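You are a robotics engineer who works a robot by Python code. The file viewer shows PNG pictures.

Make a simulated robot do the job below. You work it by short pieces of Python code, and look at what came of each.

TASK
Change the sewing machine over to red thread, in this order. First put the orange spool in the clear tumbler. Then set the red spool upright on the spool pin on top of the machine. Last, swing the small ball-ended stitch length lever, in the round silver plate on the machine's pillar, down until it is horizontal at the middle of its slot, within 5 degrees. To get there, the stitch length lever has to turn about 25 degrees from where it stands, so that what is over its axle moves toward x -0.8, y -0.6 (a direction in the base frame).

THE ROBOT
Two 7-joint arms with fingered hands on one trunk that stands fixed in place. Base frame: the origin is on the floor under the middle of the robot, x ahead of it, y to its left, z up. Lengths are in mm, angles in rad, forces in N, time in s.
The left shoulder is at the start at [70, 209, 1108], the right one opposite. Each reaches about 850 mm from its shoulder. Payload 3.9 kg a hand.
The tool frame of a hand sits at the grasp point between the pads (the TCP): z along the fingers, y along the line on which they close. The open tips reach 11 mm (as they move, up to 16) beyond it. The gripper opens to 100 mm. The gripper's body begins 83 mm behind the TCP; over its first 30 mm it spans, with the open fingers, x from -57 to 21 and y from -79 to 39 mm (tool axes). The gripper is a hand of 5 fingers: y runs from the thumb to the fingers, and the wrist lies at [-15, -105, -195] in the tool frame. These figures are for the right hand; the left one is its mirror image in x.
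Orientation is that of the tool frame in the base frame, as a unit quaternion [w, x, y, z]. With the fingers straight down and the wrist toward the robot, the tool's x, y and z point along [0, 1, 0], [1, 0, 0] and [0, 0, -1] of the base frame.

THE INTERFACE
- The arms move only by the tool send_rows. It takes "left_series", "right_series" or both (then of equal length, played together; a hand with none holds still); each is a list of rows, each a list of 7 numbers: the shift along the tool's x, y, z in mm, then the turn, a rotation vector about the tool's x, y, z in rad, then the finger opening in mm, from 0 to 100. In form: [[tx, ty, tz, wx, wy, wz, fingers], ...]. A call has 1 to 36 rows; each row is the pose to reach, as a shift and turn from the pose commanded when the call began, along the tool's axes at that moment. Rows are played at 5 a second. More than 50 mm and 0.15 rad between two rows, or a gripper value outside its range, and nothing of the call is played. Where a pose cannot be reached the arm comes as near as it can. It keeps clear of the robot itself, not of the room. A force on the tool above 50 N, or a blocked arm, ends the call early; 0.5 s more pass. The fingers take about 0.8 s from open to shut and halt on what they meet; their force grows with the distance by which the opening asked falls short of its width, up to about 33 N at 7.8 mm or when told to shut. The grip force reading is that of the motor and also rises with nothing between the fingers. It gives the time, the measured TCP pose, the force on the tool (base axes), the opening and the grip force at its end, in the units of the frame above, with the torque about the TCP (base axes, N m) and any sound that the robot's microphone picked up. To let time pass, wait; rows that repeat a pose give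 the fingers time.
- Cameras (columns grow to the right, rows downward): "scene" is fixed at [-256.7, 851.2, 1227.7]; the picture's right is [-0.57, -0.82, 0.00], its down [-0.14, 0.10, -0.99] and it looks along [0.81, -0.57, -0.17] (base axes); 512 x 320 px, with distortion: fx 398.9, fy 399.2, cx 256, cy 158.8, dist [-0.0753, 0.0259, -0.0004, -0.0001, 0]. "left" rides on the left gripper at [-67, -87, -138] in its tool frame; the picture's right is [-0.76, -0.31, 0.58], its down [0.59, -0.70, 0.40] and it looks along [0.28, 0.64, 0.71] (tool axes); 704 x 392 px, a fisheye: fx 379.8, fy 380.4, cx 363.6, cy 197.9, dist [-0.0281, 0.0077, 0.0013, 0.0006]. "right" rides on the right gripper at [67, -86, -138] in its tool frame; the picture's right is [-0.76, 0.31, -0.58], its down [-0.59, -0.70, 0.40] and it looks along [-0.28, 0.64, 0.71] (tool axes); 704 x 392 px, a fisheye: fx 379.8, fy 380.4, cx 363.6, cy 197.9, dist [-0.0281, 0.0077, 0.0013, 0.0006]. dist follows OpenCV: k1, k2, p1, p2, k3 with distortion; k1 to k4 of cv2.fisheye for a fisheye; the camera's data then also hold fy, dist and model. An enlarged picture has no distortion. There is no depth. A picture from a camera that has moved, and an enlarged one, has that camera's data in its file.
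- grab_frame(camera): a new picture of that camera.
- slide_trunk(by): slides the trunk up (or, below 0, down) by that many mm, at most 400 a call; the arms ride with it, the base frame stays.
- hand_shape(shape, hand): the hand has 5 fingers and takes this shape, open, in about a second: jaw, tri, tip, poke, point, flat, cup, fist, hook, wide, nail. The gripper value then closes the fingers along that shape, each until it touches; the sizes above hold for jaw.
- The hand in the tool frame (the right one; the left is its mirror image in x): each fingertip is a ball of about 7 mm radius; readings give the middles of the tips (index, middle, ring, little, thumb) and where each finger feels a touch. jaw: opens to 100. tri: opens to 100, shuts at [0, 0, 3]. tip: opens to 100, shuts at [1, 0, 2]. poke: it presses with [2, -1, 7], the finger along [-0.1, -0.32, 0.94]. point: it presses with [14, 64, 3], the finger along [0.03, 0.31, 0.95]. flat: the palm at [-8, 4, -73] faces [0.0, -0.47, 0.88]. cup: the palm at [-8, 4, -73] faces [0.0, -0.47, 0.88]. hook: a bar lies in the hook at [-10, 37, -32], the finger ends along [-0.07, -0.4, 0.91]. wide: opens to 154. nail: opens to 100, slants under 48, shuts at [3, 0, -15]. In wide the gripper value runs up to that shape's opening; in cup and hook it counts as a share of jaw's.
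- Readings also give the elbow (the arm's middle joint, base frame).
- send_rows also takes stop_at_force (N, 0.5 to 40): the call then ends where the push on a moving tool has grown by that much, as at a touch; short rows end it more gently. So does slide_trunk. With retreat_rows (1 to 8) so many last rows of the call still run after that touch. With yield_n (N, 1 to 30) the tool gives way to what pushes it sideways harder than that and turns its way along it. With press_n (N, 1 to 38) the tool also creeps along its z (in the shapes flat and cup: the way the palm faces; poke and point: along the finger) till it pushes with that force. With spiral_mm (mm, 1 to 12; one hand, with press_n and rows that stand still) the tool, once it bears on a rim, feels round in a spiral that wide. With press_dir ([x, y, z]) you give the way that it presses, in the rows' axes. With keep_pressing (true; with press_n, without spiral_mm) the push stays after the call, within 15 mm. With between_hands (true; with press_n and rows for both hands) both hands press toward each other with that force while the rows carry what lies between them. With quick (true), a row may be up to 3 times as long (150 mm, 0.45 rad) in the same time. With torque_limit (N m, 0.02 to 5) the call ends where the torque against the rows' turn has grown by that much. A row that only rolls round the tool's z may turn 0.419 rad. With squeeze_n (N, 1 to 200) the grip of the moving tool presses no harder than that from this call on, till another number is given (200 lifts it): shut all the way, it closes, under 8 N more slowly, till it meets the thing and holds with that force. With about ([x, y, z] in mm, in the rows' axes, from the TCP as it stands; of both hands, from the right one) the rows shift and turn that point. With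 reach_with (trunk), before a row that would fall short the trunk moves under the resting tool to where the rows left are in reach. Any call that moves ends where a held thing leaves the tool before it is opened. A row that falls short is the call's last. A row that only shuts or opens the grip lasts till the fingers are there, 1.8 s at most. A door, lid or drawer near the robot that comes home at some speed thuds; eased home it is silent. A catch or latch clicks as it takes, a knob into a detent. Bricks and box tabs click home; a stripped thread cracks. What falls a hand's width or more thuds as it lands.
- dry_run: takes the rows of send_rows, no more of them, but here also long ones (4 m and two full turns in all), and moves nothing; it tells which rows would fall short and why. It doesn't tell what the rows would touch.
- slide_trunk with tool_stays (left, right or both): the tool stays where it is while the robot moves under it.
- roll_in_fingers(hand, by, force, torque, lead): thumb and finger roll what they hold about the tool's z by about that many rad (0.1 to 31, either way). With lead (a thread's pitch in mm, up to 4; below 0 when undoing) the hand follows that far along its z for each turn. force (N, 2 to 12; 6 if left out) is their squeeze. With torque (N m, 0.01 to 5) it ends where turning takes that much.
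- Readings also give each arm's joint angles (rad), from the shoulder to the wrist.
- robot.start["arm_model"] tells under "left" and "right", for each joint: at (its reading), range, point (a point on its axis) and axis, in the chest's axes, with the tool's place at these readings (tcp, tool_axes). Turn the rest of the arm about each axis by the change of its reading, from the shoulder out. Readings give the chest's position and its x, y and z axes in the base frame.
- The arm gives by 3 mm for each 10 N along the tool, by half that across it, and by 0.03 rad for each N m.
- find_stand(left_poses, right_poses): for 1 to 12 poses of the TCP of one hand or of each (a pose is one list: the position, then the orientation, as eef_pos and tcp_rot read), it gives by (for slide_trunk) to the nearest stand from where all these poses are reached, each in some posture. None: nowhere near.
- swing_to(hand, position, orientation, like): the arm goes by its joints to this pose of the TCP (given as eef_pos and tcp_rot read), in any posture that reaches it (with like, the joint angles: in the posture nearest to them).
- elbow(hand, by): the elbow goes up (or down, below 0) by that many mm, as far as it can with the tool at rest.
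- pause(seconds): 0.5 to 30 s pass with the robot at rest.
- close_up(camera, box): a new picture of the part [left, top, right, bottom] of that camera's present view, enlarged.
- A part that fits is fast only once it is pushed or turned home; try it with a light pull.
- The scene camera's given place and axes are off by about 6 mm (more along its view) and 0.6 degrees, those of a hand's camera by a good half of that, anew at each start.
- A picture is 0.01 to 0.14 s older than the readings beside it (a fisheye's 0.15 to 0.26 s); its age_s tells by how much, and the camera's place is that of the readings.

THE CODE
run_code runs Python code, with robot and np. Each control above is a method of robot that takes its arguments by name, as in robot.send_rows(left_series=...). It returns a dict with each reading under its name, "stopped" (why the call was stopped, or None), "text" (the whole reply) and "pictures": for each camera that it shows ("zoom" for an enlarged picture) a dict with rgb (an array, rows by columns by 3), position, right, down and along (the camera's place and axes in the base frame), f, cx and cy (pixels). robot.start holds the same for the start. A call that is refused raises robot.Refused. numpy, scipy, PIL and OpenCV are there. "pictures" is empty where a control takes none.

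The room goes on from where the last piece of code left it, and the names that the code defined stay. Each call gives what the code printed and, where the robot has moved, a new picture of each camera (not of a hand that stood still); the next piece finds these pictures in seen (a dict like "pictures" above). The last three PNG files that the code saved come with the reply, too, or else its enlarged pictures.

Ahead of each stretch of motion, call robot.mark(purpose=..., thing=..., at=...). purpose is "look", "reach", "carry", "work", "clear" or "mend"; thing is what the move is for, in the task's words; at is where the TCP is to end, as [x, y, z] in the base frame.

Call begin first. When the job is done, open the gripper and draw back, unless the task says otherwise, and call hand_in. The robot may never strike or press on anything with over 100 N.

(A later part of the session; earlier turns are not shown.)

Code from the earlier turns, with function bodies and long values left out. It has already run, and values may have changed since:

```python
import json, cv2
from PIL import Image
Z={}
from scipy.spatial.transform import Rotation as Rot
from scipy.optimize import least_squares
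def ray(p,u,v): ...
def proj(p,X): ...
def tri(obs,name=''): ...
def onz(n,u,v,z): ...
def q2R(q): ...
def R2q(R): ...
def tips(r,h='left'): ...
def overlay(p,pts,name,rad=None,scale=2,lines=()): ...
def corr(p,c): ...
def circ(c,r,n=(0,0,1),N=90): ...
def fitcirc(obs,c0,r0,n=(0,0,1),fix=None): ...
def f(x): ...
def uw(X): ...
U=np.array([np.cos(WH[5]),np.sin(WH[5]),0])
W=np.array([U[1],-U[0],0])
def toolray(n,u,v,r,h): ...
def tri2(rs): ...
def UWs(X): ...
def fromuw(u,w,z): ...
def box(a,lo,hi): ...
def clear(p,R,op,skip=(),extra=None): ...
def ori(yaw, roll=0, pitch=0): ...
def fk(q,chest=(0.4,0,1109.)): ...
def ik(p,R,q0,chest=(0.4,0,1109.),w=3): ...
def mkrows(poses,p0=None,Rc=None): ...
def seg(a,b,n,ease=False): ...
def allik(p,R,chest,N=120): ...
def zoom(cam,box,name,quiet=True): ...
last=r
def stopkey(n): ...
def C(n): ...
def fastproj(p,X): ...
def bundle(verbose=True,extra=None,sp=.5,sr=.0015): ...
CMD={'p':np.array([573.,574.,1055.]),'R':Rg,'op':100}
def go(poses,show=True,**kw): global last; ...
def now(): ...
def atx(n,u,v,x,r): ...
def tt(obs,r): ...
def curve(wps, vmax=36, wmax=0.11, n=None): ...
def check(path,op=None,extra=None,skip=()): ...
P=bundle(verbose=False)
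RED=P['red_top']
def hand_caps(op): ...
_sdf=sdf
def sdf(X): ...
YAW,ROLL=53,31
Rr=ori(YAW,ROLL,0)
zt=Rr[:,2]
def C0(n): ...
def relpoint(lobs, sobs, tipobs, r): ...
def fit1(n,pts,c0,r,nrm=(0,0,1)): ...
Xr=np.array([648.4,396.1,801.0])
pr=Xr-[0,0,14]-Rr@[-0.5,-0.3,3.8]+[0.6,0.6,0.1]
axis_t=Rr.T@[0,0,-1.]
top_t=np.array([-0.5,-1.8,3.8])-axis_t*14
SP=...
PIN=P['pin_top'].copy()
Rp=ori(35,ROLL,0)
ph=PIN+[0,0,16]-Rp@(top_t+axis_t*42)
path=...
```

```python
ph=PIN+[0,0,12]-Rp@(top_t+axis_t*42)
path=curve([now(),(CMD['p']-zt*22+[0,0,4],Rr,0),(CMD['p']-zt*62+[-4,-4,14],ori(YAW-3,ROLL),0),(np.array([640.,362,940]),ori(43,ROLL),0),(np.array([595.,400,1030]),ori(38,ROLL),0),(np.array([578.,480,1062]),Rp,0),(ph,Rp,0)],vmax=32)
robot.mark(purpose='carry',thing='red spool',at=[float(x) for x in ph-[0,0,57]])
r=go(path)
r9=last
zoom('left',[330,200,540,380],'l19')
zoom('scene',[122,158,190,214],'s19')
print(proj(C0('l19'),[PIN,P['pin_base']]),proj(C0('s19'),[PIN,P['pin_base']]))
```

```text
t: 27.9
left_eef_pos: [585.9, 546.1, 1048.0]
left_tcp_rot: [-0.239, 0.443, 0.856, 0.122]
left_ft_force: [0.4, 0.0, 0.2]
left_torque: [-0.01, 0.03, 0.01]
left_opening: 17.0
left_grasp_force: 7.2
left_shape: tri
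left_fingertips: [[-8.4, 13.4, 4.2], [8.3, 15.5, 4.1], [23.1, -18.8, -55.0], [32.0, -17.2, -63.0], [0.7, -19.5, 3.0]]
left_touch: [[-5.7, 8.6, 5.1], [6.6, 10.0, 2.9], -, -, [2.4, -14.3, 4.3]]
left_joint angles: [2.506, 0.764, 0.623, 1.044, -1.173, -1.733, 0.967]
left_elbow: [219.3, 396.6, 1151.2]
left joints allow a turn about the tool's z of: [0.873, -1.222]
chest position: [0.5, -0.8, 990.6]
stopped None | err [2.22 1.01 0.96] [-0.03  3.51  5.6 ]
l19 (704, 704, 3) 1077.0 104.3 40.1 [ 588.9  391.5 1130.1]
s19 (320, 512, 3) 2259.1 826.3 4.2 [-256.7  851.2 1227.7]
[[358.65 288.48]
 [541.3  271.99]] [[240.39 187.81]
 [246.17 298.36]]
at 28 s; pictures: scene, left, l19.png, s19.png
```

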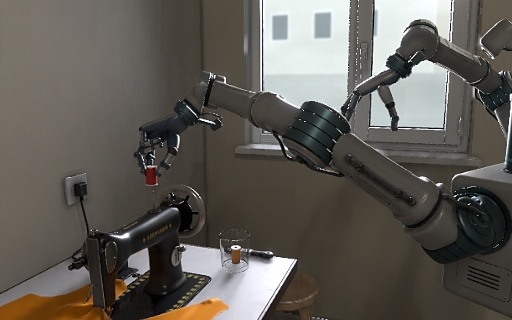

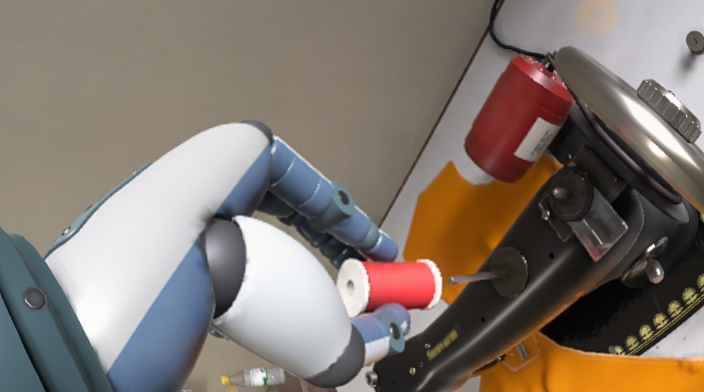

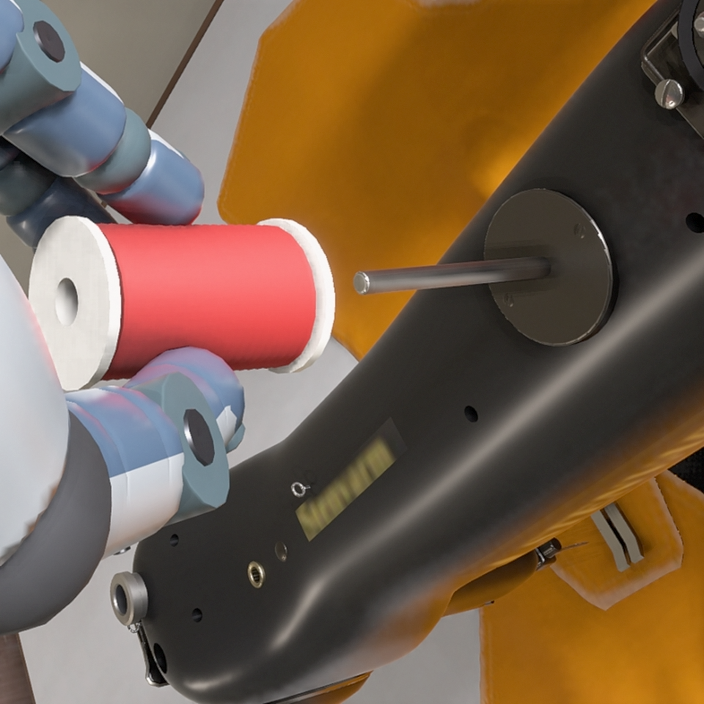

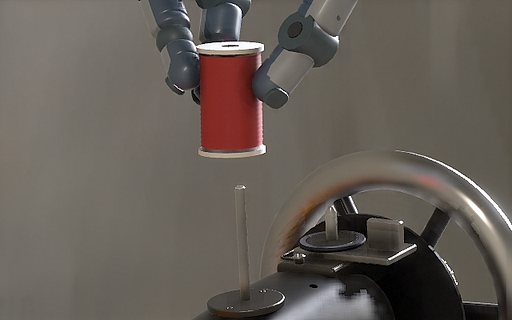

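```python
zoom('left',[332,220,472,350],'l20')
zoom('scene',[134,162,170,200],'s20')
def save_big(n,box,k,name):
    im=Z[n]['rgb'][box[1]:box[3],box[0]:box[2]]
    im=(255*(im/255.)**0.7).astype(np.uint8)
    im=cv2.resize(im,None,fx=k,fy=k,interpolation=cv2.INTER_CUBIC);Image.fromarray(im).save(name+'.png')
save_big('s20',[130,0,390,320],3,'s20b')
```

```text
l20 (704, 704, 3) 1752.8 154.9 -84.0 [ 588.9  391.5 1130.1]
s20 (320, 512, 3) 3331.5 1129.7 -26.8 [-256.7  851.2 1227.7]
at 28 s; pictures: l20.png, s20.png, s20b.png
```

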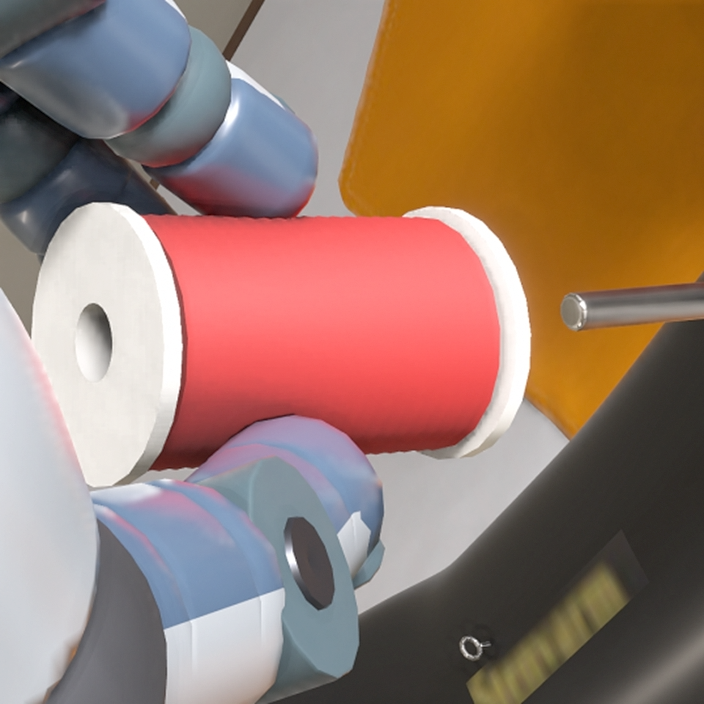

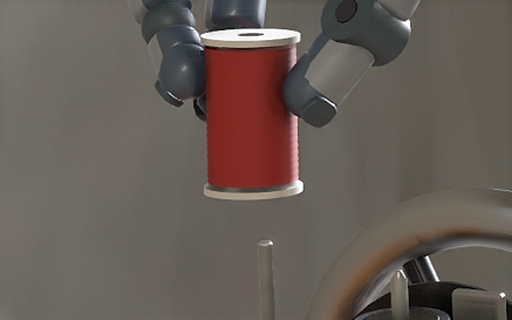

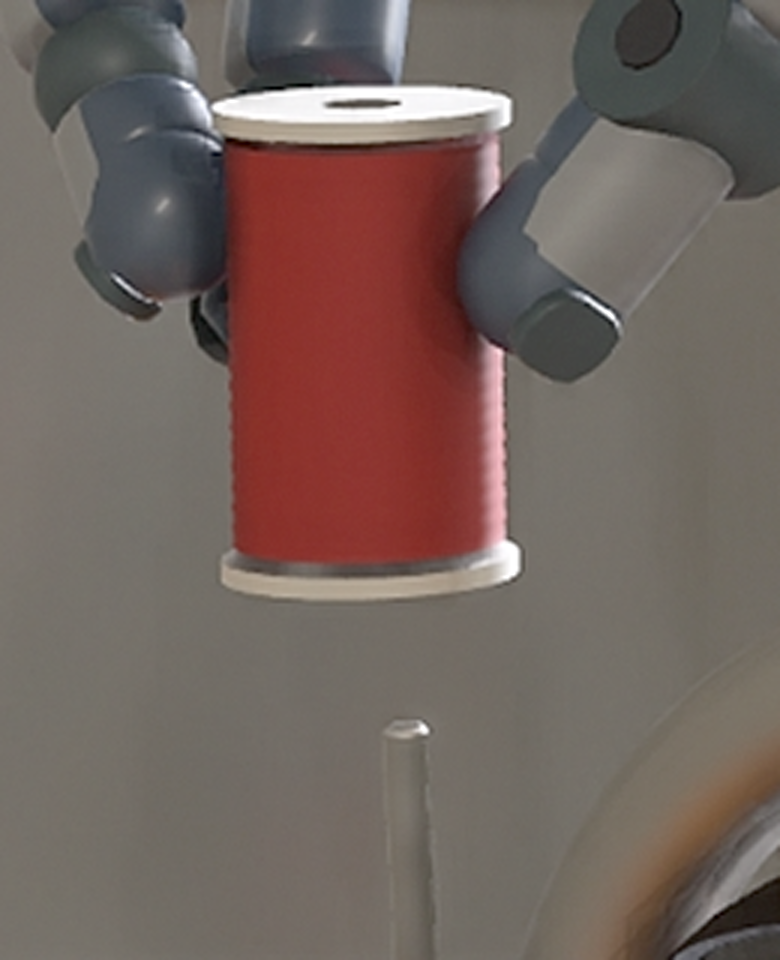

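```python
def fitspool(obs,c0):
    # obs: list of (cam, kind, pts): kind 'top_c','top_rim','bot_rim','bot_c'
    def f(x):
        t=x[:3];a=np.array([x[3],x[4],-1.]);a/=np.linalg.norm(a);b=t+a*x[5];out=[]
        for n,kind,pts in obs:
            cam=C0(n)
            if kind.endswith('_c'):
                out+=list(proj(cam,t if kind=='top_c' else b)[0]-pts);continue
            uv=proj(cam,circ(t if kind=='top_rim' else b,x[6],a,2000))
            for p in pts:
                i=np.linalg.norm(uv-p,axis=1).argmin();tt_=uv[(i+1)%1999]-uv[i-1];tt_/=np.linalg.norm(tt_);e=np.array(p)-uv[i];out.append(tt_[0]*e[1]-tt_[1]*e[0])
        return out
    s=least_squares(f,list(c0)+[0.01,0.01,42,13.1],x_scale=[1,1,1,.02,.02,1,1],jac='3-point',diff_step=None)
    x=s.x;a=np.array([x[3],x[4],-1.]);a/=np.linalg.norm(a)
    print('top',x[:3],'bot',x[:3]+a*x[5],'tilt',np.degrees(x[3:5]),'L,r',x[5:],'res',s.fun)
    return x[:3],x[:3]+a*x[5],a
top,bot,ax=fitspool([('s20','top_c',(250.7,34.0)),('s20','top_rim',[(200,35.5),(300.5,33)]),('s20','bot_c',(253.3,190.8)),('s20','bot_rim',[(253,199.5)]),
 ('l20','top_c',(94,342)),('l20','top_rim',[(32,325),(52,240),(90,204)]),('l20','bot_rim',[(530,325),(516,265),(488,225),(455,208),(521,400),(495,443),(470,456)])],PIN+[0,0,54])
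pt_=tri([(C0('s20'),265.3,241.7),(C0('l20'),572,312)],'pin top')
pb_=tri([(C0('s19'),245.5,297.5),(C0('l19'),544,267)],'pin base')
print('bot-pin',bot-pt_)
overlay(C0('l20'),[],'o1',scale=1,lines=[circ(top,13.1,ax),circ(bot,13.1,ax),circ(bot,3.5,ax),np.array([pt_,pt_+[0,0,60]]),np.array([top,bot])])
```

```text
top [ 583.03  545.56 1059.57] bot [ 581.28  547.42 1018.06] tilt [-2.41  2.56] L,r [41.59 12.64] res [ 1.69  3.01 -3.68 -1.48  2.19  1.32  1.14 -1.22  0.27  0.28  1.07  1.05 -0.09 -1.35 -0.64  0.9   0.63 -0.34 -0.02]
pin top [ 582.3   544.83 1003.71] res [0.2, 0.2]
pin base [582.51 544.73 958.12] res [0.3, 0.3]
bot-pin [-1.02  2.59 14.34]
at 28 s; pictures: o1.png
```

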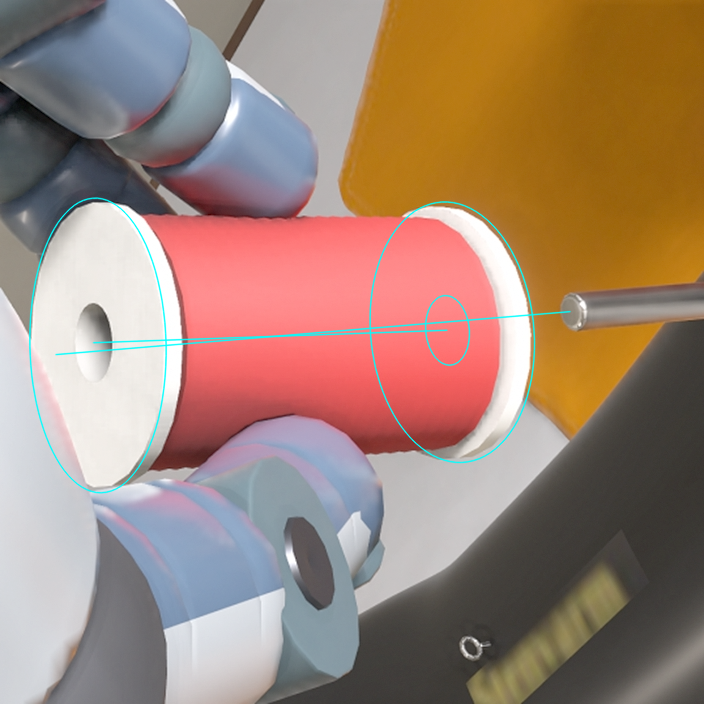

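```python
def align(a):
    v=np.cross(a,[0,0,-1.]);return Rot.from_rotvec(v/np.linalg.norm(v)*np.arcsin(np.linalg.norm(v))).as_matrix()
botm=pt_+[-1.0,2.9,14.3];a=np.array([-1.8,1.95,-41.6]);a/=np.linalg.norm(a)
dR=align(a)
pm=np.array(last['left_eef_pos'])
pnew_meas=pt_+[0,0,4]+dR@(pm-botm)
print('wanted reading',pnew_meas,'shift',pnew_meas-pm)
tgt=(CMD['p']+(pnew_meas-pm),dR@CMD['R'],0)
r=go(seg(now(),tgt,4,ease=True))
r10=last
zoom('left',[332,220,472,350],'l21')
zoom('scene',[134,166,170,204],'s21')
save_big('s21',[130,0,390,320],3,'s21b')
```

```text
wanted reading [ 585.6   544.61 1037.91] shift [ -0.3   -1.49 -10.09]
t: 29.1
left_eef_pos: [583.3, 545.1, 1038.3]
left_tcp_rot: [-0.209, 0.448, 0.862, 0.114]
left_ft_force: [0.6, 0.3, -0.4]
left_torque: [0.02, 0.02, 0.01]
left_opening: 17.0
left_grasp_force: 7.4
left_shape: tri
left_fingertips: [[-8.4, 13.4, 4.2], [8.3, 15.5, 4.1], [23.1, -18.8, -55.0], [32.0, -17.2, -63.0], [0.7, -19.5, 3.0]]
left_touch: [[-6.6, 8.6, 4.6], [7.2, 9.5, 3.2], -, -, [2.3, -13.7, 3.7]]
left_joint angles: [2.527, 0.827, 0.653, 1.11, -1.204, -1.714, 1.005]
left_elbow: [212.0, 408.4, 1146.3]
left joints allow a turn about the tool's z of: [0.873, -1.222]
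chest position: [0.4, -0.7, 990.3]
stopped None | err [-0.08  1.5   1.34] [ 2.59  0.92 -1.19]
l21 (704, 704, 3) 1752.8 154.9 -84.0 [ 582.1  392.8 1129.1]
s21 (320, 512, 3) 3331.5 1129.7 -60.6 [-256.7  851.2 1227.7]
at 29 s; pictures: scene, left, l21.png, s21.png, s21b.png
```

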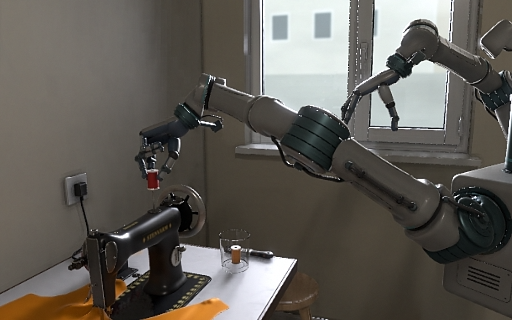

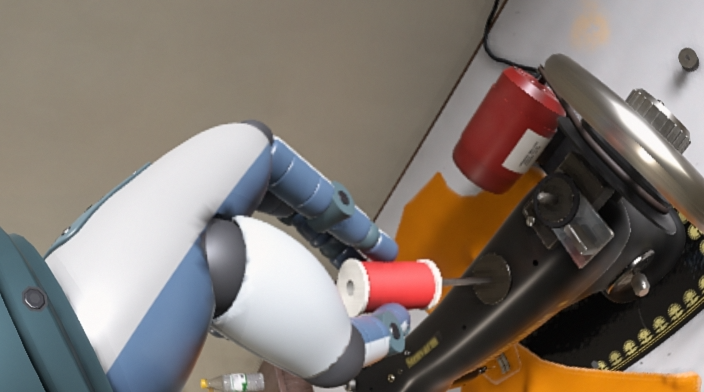

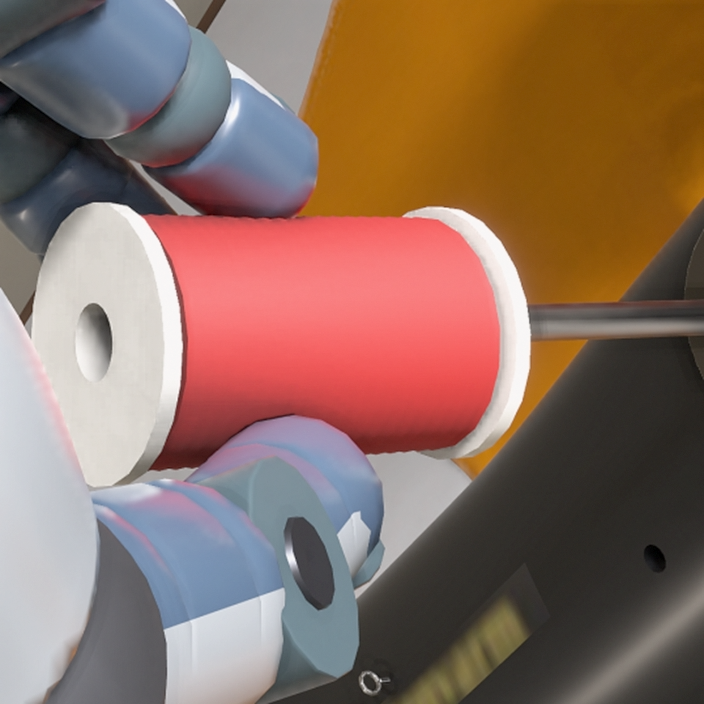

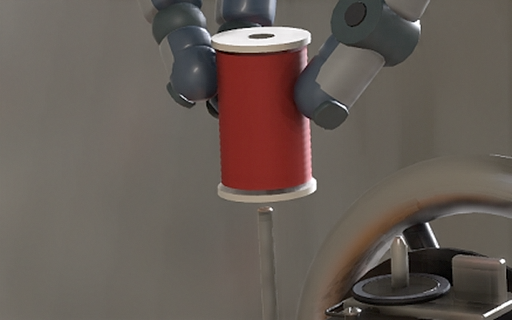

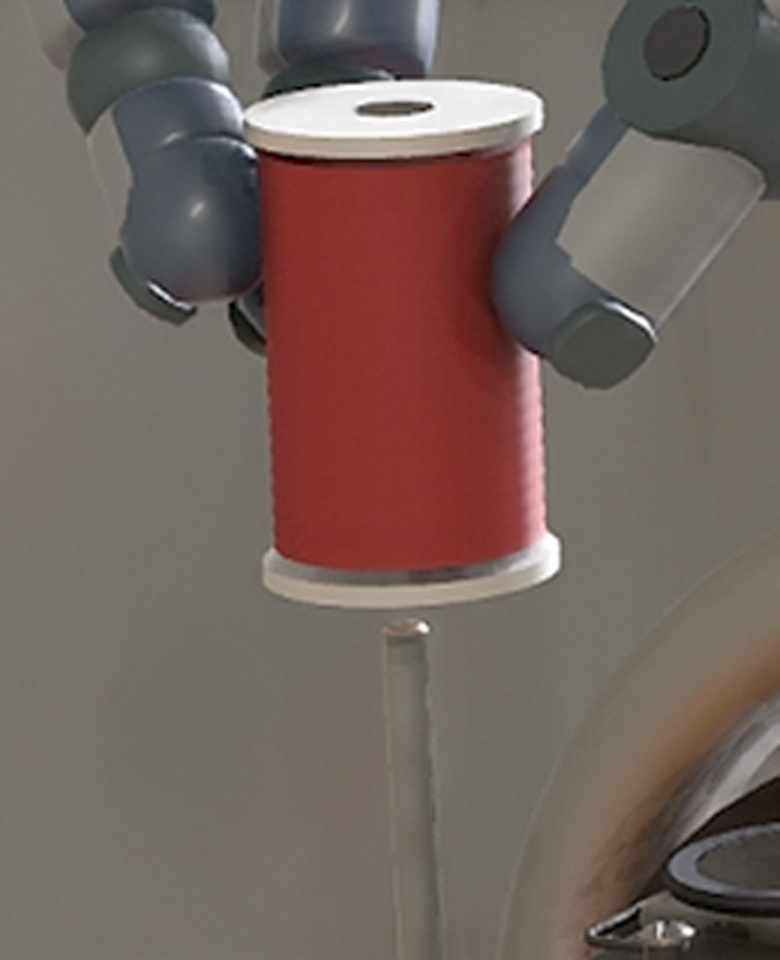

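```python
p0=CMD['p'].copy();Rc=CMD['R']
dz=[1.2,2.8,4.6,6.6,9,12.5,17,22,27,32,37,41,44,46.3,47.8,49,50]
path=[(p0+np.array([0.7,0.5,0])*min(1,(i+1)/2)-[0,0,d],Rc,0) for i,d in enumerate(dz)]
print([clear(path[-1][0],Rc,22)])
r=go(path,stop_at_force=3)
r11=last
zoom('left',[332,220,472,350],'l22')
zoom('scene',[130,184,180,224],'s22')
```

```text
[{'wheel': 66.6, 'hub': 105.0, 'arm': 20.1, 'pillar': 51.6, 'winder': 22.5, 'bed': 201.6, 'pin': 10.6, 'tumbler': 197.9, 'table': 212.1}]
t: 32.8
left_eef_pos: [584.4, 543.8, 985.6]
left_tcp_rot: [-0.209, 0.448, 0.862, 0.114]
left_ft_force: [0.6, 1.1, 0.8]
left_torque: [0.03, -0.01, 0.03]
left_opening: 16.8
left_grasp_force: 7.2
left_shape: tri
left_fingertips: [[-9.0, 12.5, 2.6], [8.3, 15.5, 4.1], [23.1, -18.8, -55.0], [32.0, -17.2, -63.0], [0.7, -19.5, 3.0]]
left_touch: [[-6.9, 9.1, 4.8], [8.0, 10.1, 3.2], -, -, [2.0, -14.1, 4.4]]
left_joint angles: [2.524, 0.881, 0.586, 1.232, -1.276, -1.63, 1.077]
left_elbow: [205.1, 424.3, 1135.0]
left joints allow a turn about the tool's z of: [1.047, -1.396]
chest position: [0.4, -0.7, 990.3]
stopped None | err [ 0.32 -0.3  -1.36] [ 2.59  0.92 -1.19]
l22 (704, 704, 3) 1752.8 154.9 -84.0 [ 583.2  392.4 1077.7]
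s22 (320, 512, 3) 3151.4 1059.3 -199.7 [-256.7  851.2 1227.7]
at 33 s; pictures: scene, left, l22.png, s22.png
```

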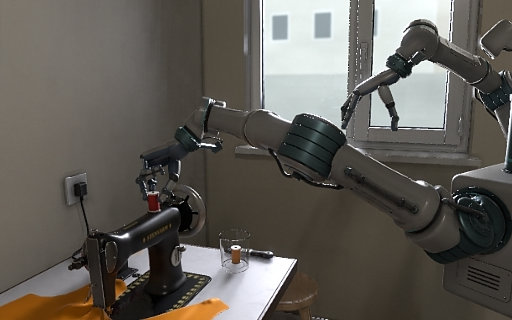

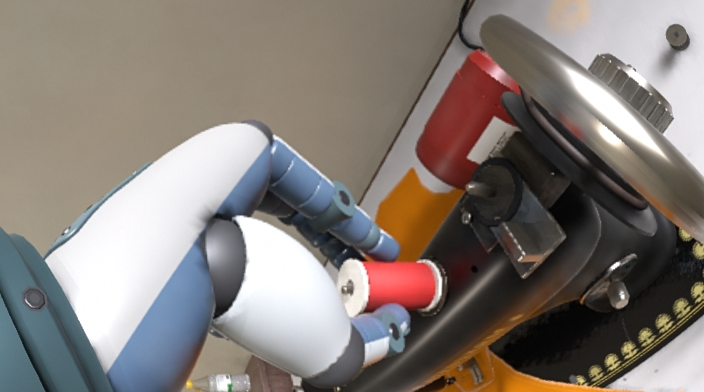

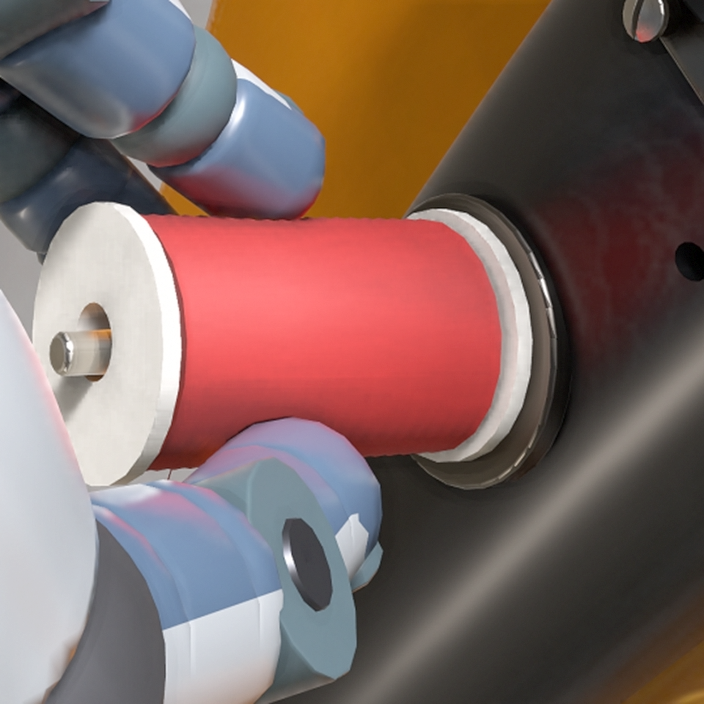

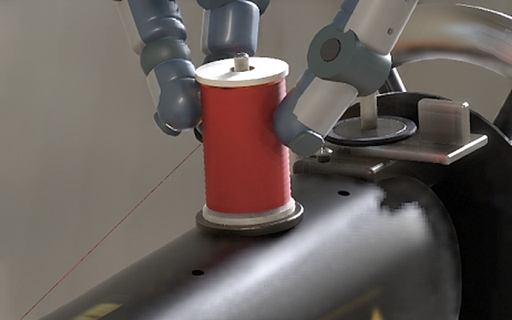

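```python
zoom('scene',[165,241,191,271],'s23')
save_big('s23',[140,20,380,300],3,'s23b')
zoom('right',[240,35,290,85],'r7')
save_big('r7',[200,200,500,500],3,'r7b')
zoom('left',[570,240,650,320],'l23')
import os
for n in ('s23','r7'):os.remove(n+'.png')
```

```text
s23 (320, 512, 3) 4164.4 1076.5 -862.5 [-256.7  851.2 1227.7]
r7 (704, 704, 3) 2626.2 1096.9 1389.7 [ 242.4   98.5 1277.1]
l23 (704, 704, 3) 1770.5 -1085.4 -139.3 [ 583.2  392.4 1077.7]
at 33 s; pictures: s23b.png, r7b.png, l23.png
```

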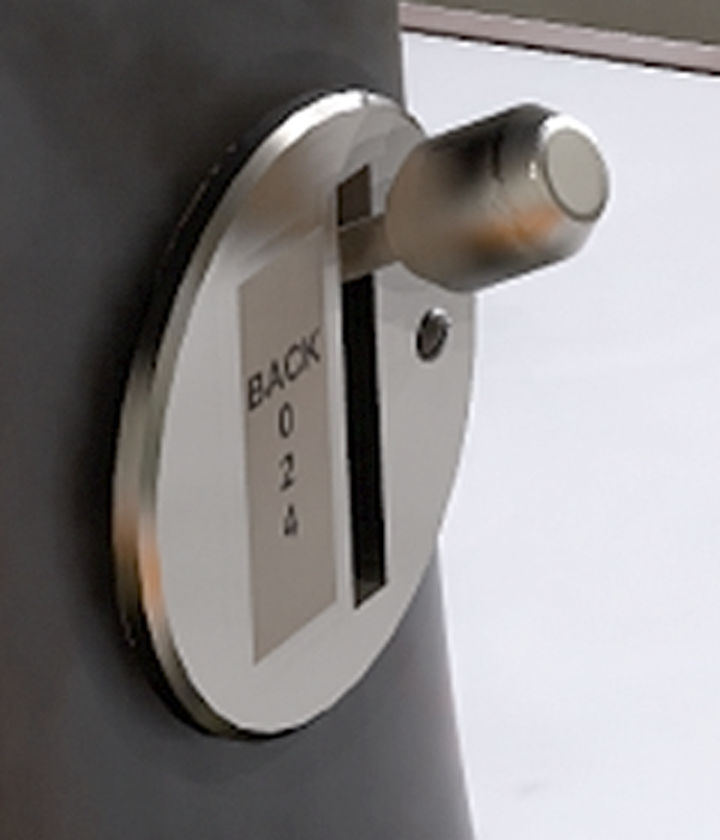

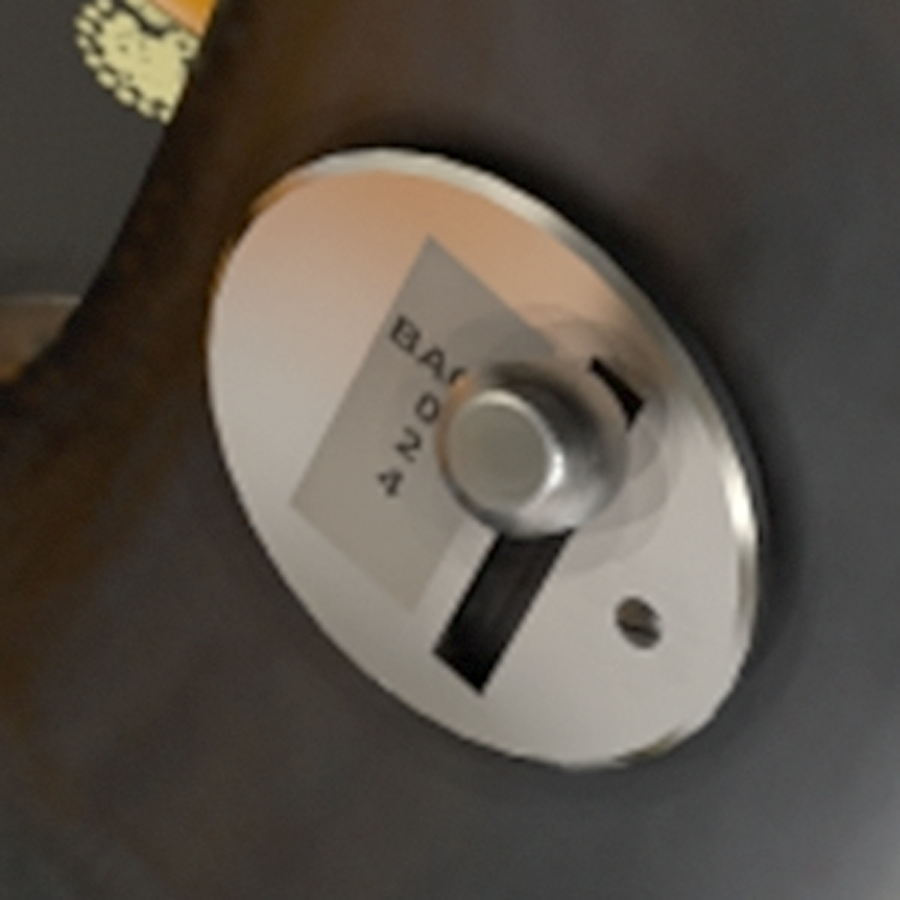

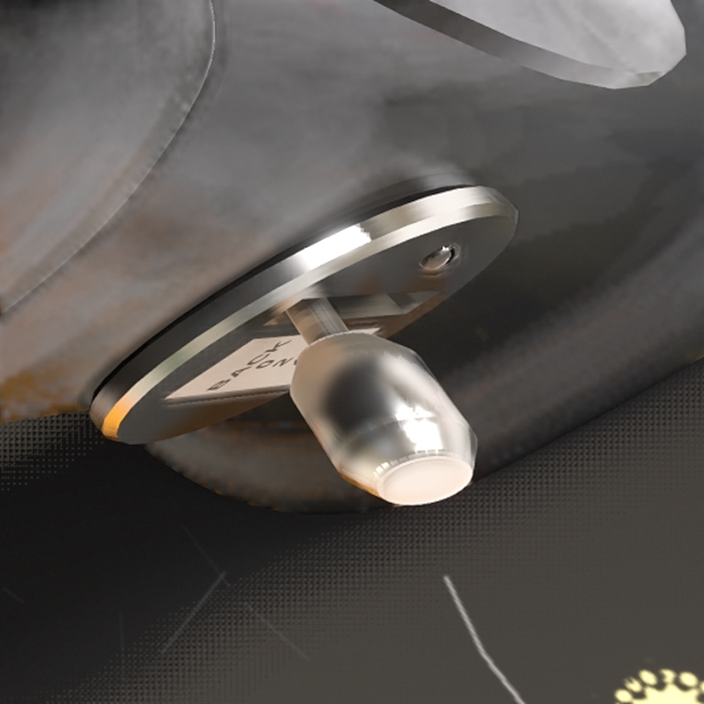

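```python
sb=lambda u,v:(C0('s23'),140+(u+.5)/3-.5,20+(v+.5)/3-.5)
rb_=lambda u,v:(C0('r7'),200+(u+.5)/3-.5,200+(v+.5)/3-.5)
Lv={}
Lv['end']=tri([sb(576,172),rb_(495,449),(C0('l23'),428,482)],'end')
Lv['end2']=tri([sb(576,172),rb_(495,449)],'end sr')
Lv['screw']=tri([sb(432,336),rb_(638,623),(C0('l23'),438,258)],'screw')
Lv['slotTL']=tri([sb(337,186),rb_(593,356)],'TL')
Lv['slotTR']=tri([sb(370,163),rb_(643,398)],'TR')
Lv['slotBL']=tri([sb(355,609),rb_(433,655)],'BL')
Lv['slotBR']=tri([sb(386,585),rb_(482,695)],'BR')
Lv['stem']=tri([sb(353,250),(C0('l23'),305,305)],'stem')
for k,v in Lv.items():print(k,uw(v))
def onw(cam,u,v,w):
    o,d=ray(cam,u,v);return o+d*(w-uw(o)[1])/(d@W)
def onu(cam,u,v,uu):
    o,d=ray(cam,u,v);return o+d*(uu-uw(o)[0])/(d@U)
u0=uw(Lv['end2'])[0]
for nm,pp in [('end',(576,172)),('stem',(353,250)),('knob top1',(430,135)),('knob top2',(525,103)),('knob bot1',(468,292)),('knob bot2',(570,252)),('knob base',(400,232))]:print(nm,uw(onu(*sb(*pp),u0)))
```

```text
end [561.37 481.92 859.67] res [0.4, 1.2, 1.2]
end sr [560.87 482.58 860.08] res [0.6, 0.6]
screw [582.61 484.65 839.95] res [0.4, 1.0, 0.8]
TL [575.3  495.33 857.07] res [0.5, 0.5]
TR [577.92 491.55 857.19] res [0.6, 0.6]
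BL [575.61 495.15 823.2 ] res [0.6, 0.6]
BR [578.37 491.45 823.23] res [0.7, 0.7]
stem [577.88 492.73 850.02] res [0.1, 0.1]
end [-40.   -52.85 859.67]
end2 [-39.18 -52.88 860.08]
screw [-50.02 -33.93 839.95]
slotTL [-37.08 -33.74 857.07]
slotTR [-41.68 -33.78 857.19]
slotBL [-37.41 -33.59 823.2 ]
slotBR [-42.02 -33.47 823.23]
stem [-40.69 -33.13 850.02]
end [-39.18 -53.28 859.64]
stem [-39.18 -33.93 850.78]
knob top1 [-39.18 -40.93 860.88]
knob top2 [-39.18 -49.14 864.53]
knob bot1 [-39.18 -43.69 848.8 ]
knob bot2 [-39.18 -52.53 853.22]
knob base [-39.18 -38.04 852.78]
at 33 s; pictures: none, as the robot has not moved
```

```python
PIV=np.array([-39.5,-11.4,840.2])
_s2=_sdf
def sdf(X):
    d=_s2(X);u,w,z=UWs(X)
    d['spool']=box(np.stack([np.hypot(u,w),z],1),[-99,950],[13.5,1000])
    a=np.stack([u,w,z],1)-PIV;e=np.array([0,-np.cos(TH),np.sin(TH)]);s=np.clip(a@e,30,41)
    d['lever']=np.linalg.norm(a-np.outer(s,e),axis=1)-6.1
    return d
TH=np.radians(25)
IDX=np.array([-9.3,24.5,3.5])
def pose_idx(u,w,z,R): return fromuw(u,w,z)-R@IDX
for pitch in (35,42,50):
    R=ori(35.3,0,pitch)
    print(pitch,clear(pose_idx(-39.5,-47.5,875,R),R,33),'\n  ',clear(pose_idx(-39.5,-50,853,R),R,33))
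Rl=ori(35.3,0,42)
pa=pose_idx(-39.5,-50,882,Rl)
st=(CMD['p'],CMD['R'],33)
path=curve([st,(CMD['p']+[0,0,32]-U*4,CMD['R'],33),(fromuw(-14,-55,1030),ori(35.3,20,8),33),(fromuw(-25,-105,975),ori(35.3,8,26),33),(pa-W*26+[0,0,32],ori(35.3,1,39),33),(pa,Rl,33)],vmax=26,wmax=.1)
check(path)
q=np.array(last['left_joint angles'])
for p,R,o in path[::3]+path[-1:]:
    q,e=ik(p,R,q,(0,0,989),w=2);print(q,round(e,1),fk(q,(0,0,988))[2][3].round())
```

```text
35 {'wheel': 40.8, 'hub': 74.8, 'arm': 4.3, 'pillar': 5.3, 'winder': 24.3, 'bed': 66.8, 'pin': 47.3, 'tumbler': 87.6, 'table': 77.3, 'spool': 41.1, 'lever': 4.5} 
   {'wheel': 42.1, 'hub': 78.7, 'arm': 12.3, 'pillar': 7.8, 'winder': 41.0, 'bed': 44.9, 'pin': 61.3, 'tumbler': 76.1, 'table': 55.3, 'spool': 58.2, 'lever': -10.3}
42 {'wheel': 41.4, 'hub': 77.0, 'arm': 9.7, 'pillar': 6.5, 'winder': 27.5, 'bed': 61.6, 'pin': 52.0, 'tumbler': 78.1, 'table': 72.1, 'spool': 45.4, 'lever': 4.4} 
   {'wheel': 43.4, 'hub': 81.4, 'arm': 17.4, 'pillar': 9.0, 'winder': 45.4, 'bed': 39.6, 'pin': 65.5, 'tumbler': 70.7, 'table': 50.1, 'spool': 61.8, 'lever': -9.7}
50 {'wheel': 42.5, 'hub': 79.0, 'arm': 15.8, 'pillar': 6.5, 'winder': 31.8, 'bed': 56.4, 'pin': 57.6, 'tumbler': 69.8, 'table': 66.9, 'spool': 50.8, 'lever': 4.3} 
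   {'wheel': 45.4, 'hub': 84.6, 'arm': 23.4, 'pillar': 9.0, 'winder': 49.5, 'bed': 34.4, 'pin': 70.8, 'tumbler': 67.9, 'table': 44.9, 'spool': 66.7, 'lever': -9.2}
[585. 544. 996.] step 9 0.00 33 spool 3.9
[ 586.  543. 1012.] step 16 0.00 33 spool 7.5
[ 584.  537. 1022.] step 12 0.01 33 spool 13.0
[ 564.  519. 1028.] step 28 0.08 33 spool 16.6
[ 544.  502. 1030.] step 27 0.10 33 spool 29.4
[ 532.  489. 1024.] step 19 0.09 33 spool 39.0
[ 521.  476. 1011.] step 21 0.10 33 winder 38.4
[513. 467. 993.] step 22 0.10 33 winder 38.6
[510. 464. 974.] step 19 0.09 33 winder 39.9
[511. 464. 952.] step 22 0.09 33 winder 39.5
[515. 464. 925.] step 27 0.09 33 winder 37.8
[520. 465. 901.] step 25 0.07 33 arm 34.0
[528. 470. 884.] step 20 0.03 33 pillar 25.3
[537. 476. 873.] step 15 0.02 33 pillar 14.7
[541. 480. 868.] step 8 0.01 33 pillar 9.0
every row is in reach
left fingertips at the last pose, as now bent (base frame): [[556.0, 479.0, 875.0], [547.0, 495.0, 875.0], [487.0, 469.0, 896.0], [478.0, 474.0, 904.0], [531.0, 473.0, 853.0]]
[ 2.52  0.87  0.6   1.2  -1.26 -1.64  1.06] 0.0 [ 206.  418. 1136.]
[ 2.69  0.93  0.58  1.38 -1.26 -1.72  1.19] 0.0 [ 173.  430. 1144.]
[ 2.93  1.32  0.59  1.9  -1.55 -1.84  1.52] 0.0 [ 112.  484. 1067.]
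[ 2.83  1.79  0.65  2.23 -2.1  -1.74  1.54] 0.0 [ 78. 494. 937.]
[ 2.64  1.98  0.57  2.27 -2.67 -1.37  1.58] 0.0 [ 43. 479. 887.]
[ 2.64  1.96  0.51  2.21 -2.76 -1.29  1.62] 0.0 [ 46. 481. 891.]
at 33 s; pictures: scene
```

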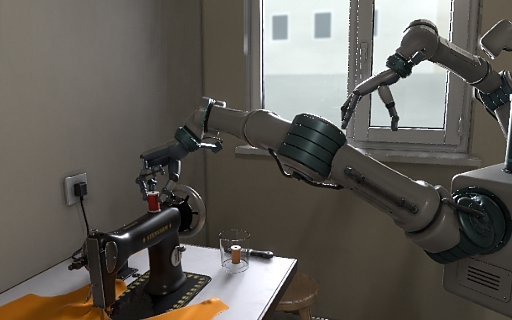

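```python
for yaw,roll,pitch in [(35,0,35),(35,15,35),(35,25,35),(35,15,40),(35,25,40),(45,15,35),(45,25,35),(25,15,38),(25,25,38)]:
    R=ori(yaw,roll,pitch)
    c1=clear(pose_idx(-39.5,-47.5,875,R),R,33,skip=('lever',));c2=clear(pose_idx(-39.5,-50,853,R),R,33,skip=('lever',))
    q=np.array(last['left_joint angles'])
    for p,R_,o in seg(now(),(pose_idx(-39.5,-50,853,R),R,33),6):q,e=ik(p,R_,q,(0,0,989),w=2)
    print(yaw,roll,pitch,{k:min(c1[k],c2[k]) for k in ('arm','pillar','winder','wheel','tumbler','bed')},q,round(e,1),fk(q,(0,0,988))[2][3].round())
```

```text
35 0 35 {'arm': 4.3, 'pillar': 5.2, 'winder': 24.3, 'wheel': 40.8, 'tumbler': 76.8, 'bed': 44.9} [ 2.63  1.92  0.5   2.17 -2.62 -1.3   1.6 ] 0.0 [ 51. 484. 901.]
35 15 35 {'arm': 6.1, 'pillar': 6.8, 'winder': 18.7, 'wheel': 27.5, 'tumbler': 44.3, 'bed': 46.9} [ 2.67  1.51  0.3   2.13 -2.42 -1.65  1.97] 0.0 [ 108.  496. 1000.]
35 25 35 {'arm': 6.5, 'pillar': 6.8, 'winder': 17.1, 'wheel': 17.7, 'tumbler': 22.5, 'bed': 48.2} [ 2.55  1.19  0.31  2.08 -2.18 -1.82  2.2 ] 0.0 [ 158.  473. 1068.]
35 15 40 {'arm': 10.1, 'pillar': 6.8, 'winder': 21.6, 'wheel': 29.3, 'tumbler': 40.3, 'bed': 42.9} [ 2.63  1.5   0.28  2.15 -2.54 -1.67  2.07] 0.0 [109. 496. 999.]
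35 25 40 {'arm': 10.6, 'pillar': 6.9, 'winder': 20.2, 'wheel': 20.2, 'tumbler': 19.5, 'bed': 44.1} [ 2.49  1.19  0.32  2.09 -2.26 -1.89  2.31] 0.0 [ 163.  472. 1063.]
45 15 35 {'arm': 7.3, 'pillar': 6.8, 'winder': 19.0, 'wheel': 22.1, 'tumbler': 23.7, 'bed': 47.0} [ 2.54  1.17  0.33  2.06 -2.1  -1.83  2.35] 0.0 [ 162.  470. 1073.]
45 25 35 {'arm': 6.4, 'pillar': 6.8, 'winder': 17.0, 'wheel': 11.0, 'tumbler': 2.6, 'bed': 48.2} [ 2.46  0.92  0.32  1.97 -1.86 -1.94  2.45] 0.0 [ 206.  433. 1111.]
25 15 38 {'arm': 7.2, 'pillar': 6.2, 'winder': 20.0, 'wheel': 33.0, 'tumbler': 66.8, 'bed': 44.4} [ 2.61  1.85  0.45  2.18 -2.72 -1.35  1.56] 0.0 [ 58. 489. 916.]
25 25 38 {'arm': 8.8, 'pillar': 6.8, 'winder': 18.9, 'wheel': 25.1, 'tumbler': 46.3, 'bed': 45.5} [ 2.66  1.56  0.28  2.15 -2.6  -1.62  1.85] 0.0 [100. 497. 984.]
at 33 s; pictures: none, as the robot has not moved
```

```python
Rl=ori(35.3,18,38)
pa=pose_idx(-39.5,-50,882,Rl)
robot.mark(purpose='clear',thing='red spool',at=[float(x) for x in CMD['p']+[0,0,32]])
r=go([(CMD['p'],CMD['R'],34)])
IDX=np.array(last['left_fingertips'][0]);print(IDX)
pa=pose_idx(-39.5,-50,882,Rl)
path=curve([now(),(CMD['p']+[0,0,34]-U*4,CMD['R'],34),(fromuw(-14,-55,1030),ori(35.3,25,7),34),(fromuw(-25,-100,975),ori(35.3,21,23),34),(pa-W*24+[0,0,32],ori(35.3,18,35),34),(pa,Rl,34)],vmax=26,wmax=.1)
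check(path)
zoom('scene',[130,184,180,224],'s24')
```

```text
t: 34.2
left_eef_pos: [584.5, 543.7, 985.3]
left_tcp_rot: [-0.209, 0.448, 0.862, 0.114]
left_ft_force: [-0.2, 0.8, 0.0]
left_mean force: [-0.07, -0.08, 0.18]
left_torque: [0.0, 0.0, 0.01]
left_opening: 34.7
left_grasp_force: 0.1
left_shape: tri
left_fingertips: [[-7.8, 24.1, 3.1], [9.1, 23.9, 4.4], [23.0, -18.7, -42.8], [33.3, -17.5, -52.0], [0.0, -25.2, 2.9]]
left_joint angles: [2.524, 0.881, 0.586, 1.234, -1.276, -1.63, 1.077]
left_elbow: [206.5, 419.7, 1134.4]
left joints allow a turn about the tool's z of: [1.047, -1.396]
chest position: [0.5, -0.7, 990.3]
stopped None | err [ 0.42 -0.4  -1.66] [ 2.59  0.92 -1.19]
[-7.8 24.1  3.1]
[585. 544. 996.] step 9 0.00 34 spool 4.4
[ 586.  543. 1012.] step 16 0.00 34 spool 8.1
[ 585.  539. 1023.] step 12 0.00 34 spool 14.5
[ 566.  522. 1028.] step 26 0.05 34 spool 15.8
[ 545.  503. 1030.] step 28 0.07 34 spool 27.1
[ 532.  488. 1022.] step 21 0.08 34 spool 37.8
[ 520.  475. 1001.] step 27 0.10 34 winder 32.1
[514. 467. 978.] step 25 0.10 34 winder 33.6
[515. 465. 955.] step 23 0.08 34 winder 34.2
[518. 463. 929.] step 26 0.08 34 winder 31.8
[522. 463. 905.] step 24 0.06 34 arm 31.2
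[529. 467. 887.] step 20 0.03 34 pillar 23.7
[537. 473. 877.] step 15 0.02 34 pillar 13.6
[541. 476. 871.] step 8 0.01 34 pillar 8.1
every row is in reach
left fingertips at the last pose, as now bent (base frame): [[564.0, 484.0, 881.0], [552.0, 496.0, 885.0], [501.0, 458.0, 898.0], [492.0, 460.0, 908.0], [526.0, 467.0, 854.0]]
s24 (320, 512, 3) 3151.4 1059.3 -199.7 [-256.7  851.2 1227.7]
at 34 s; pictures: scene, left, s24.png
```

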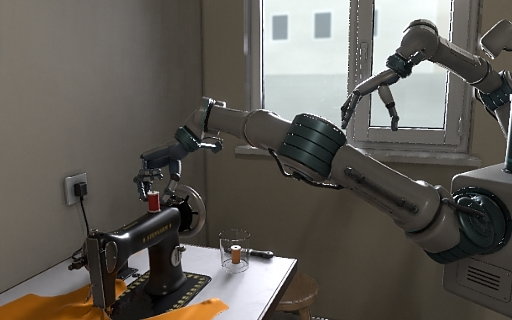

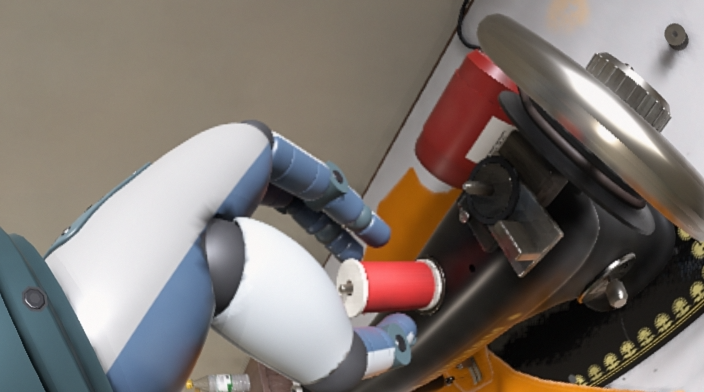

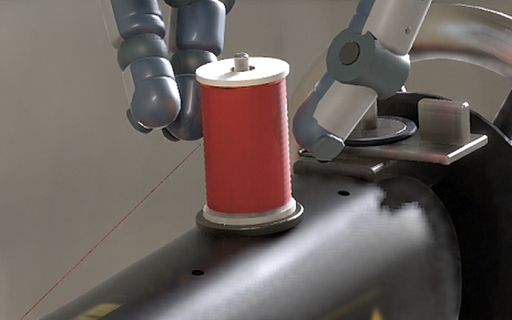

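```python
robot.mark(purpose='reach',thing='stitch length lever',at=[float(x) for x in pa])
r=go(path)
r12=last
print('index',uw(tips(last)[0]))
zoom('left',[340,190,480,330],'l24')
zoom('scene',[160,222,210,272],'s25')
zoom('right',[228,22,300,94],'r8')
overlay(C0('s25'),tips(last)[:2],'s25',7,scale=2)
```

```text
t: 37.4
left_eef_pos: [541.4, 475.6, 870.5]
left_tcp_rot: [0.014, 0.383, 0.853, 0.354]
left_ft_force: [-0.6, 0.1, -0.1]
left_torque: [0.01, 0.0, -0.03]
left_opening: 34.7
left_grasp_force: 0.2
left_shape: tri
left_fingertips: [[-7.8, 24.1, 3.1], [9.1, 23.9, 4.4], [23.4, -15.7, -40.8], [32.0, -15.6, -48.7], [0.0, -25.2, 2.9]]
left_joint angles: [2.471, 1.461, 0.539, 2.135, -2.374, -1.772, 2.004]
left_elbow: [117.2, 495.2, 1005.4]
left joints allow a turn about the tool's z of: [5.411, -0.524]
chest position: [0.2, -0.8, 987.0]
stopped None | err [-0.09 -0.77 -0.89] [2.43 3.12 3.15]
index [-40.04 -50.48 881.07]
l24 (704, 704, 3) 1766.5 115.9 37.8 [493.  310.1 903.3]
s25 (320, 512, 3) 2501.4 704.8 -397.2 [-256.7  851.2 1227.7]
r8 (704, 704, 3) 2626.2 1116.9 1419.0 [ 242.4   98.8 1277. ]
at 37 s; pictures: scene, left, l24.png, r8.png, s25.png
```

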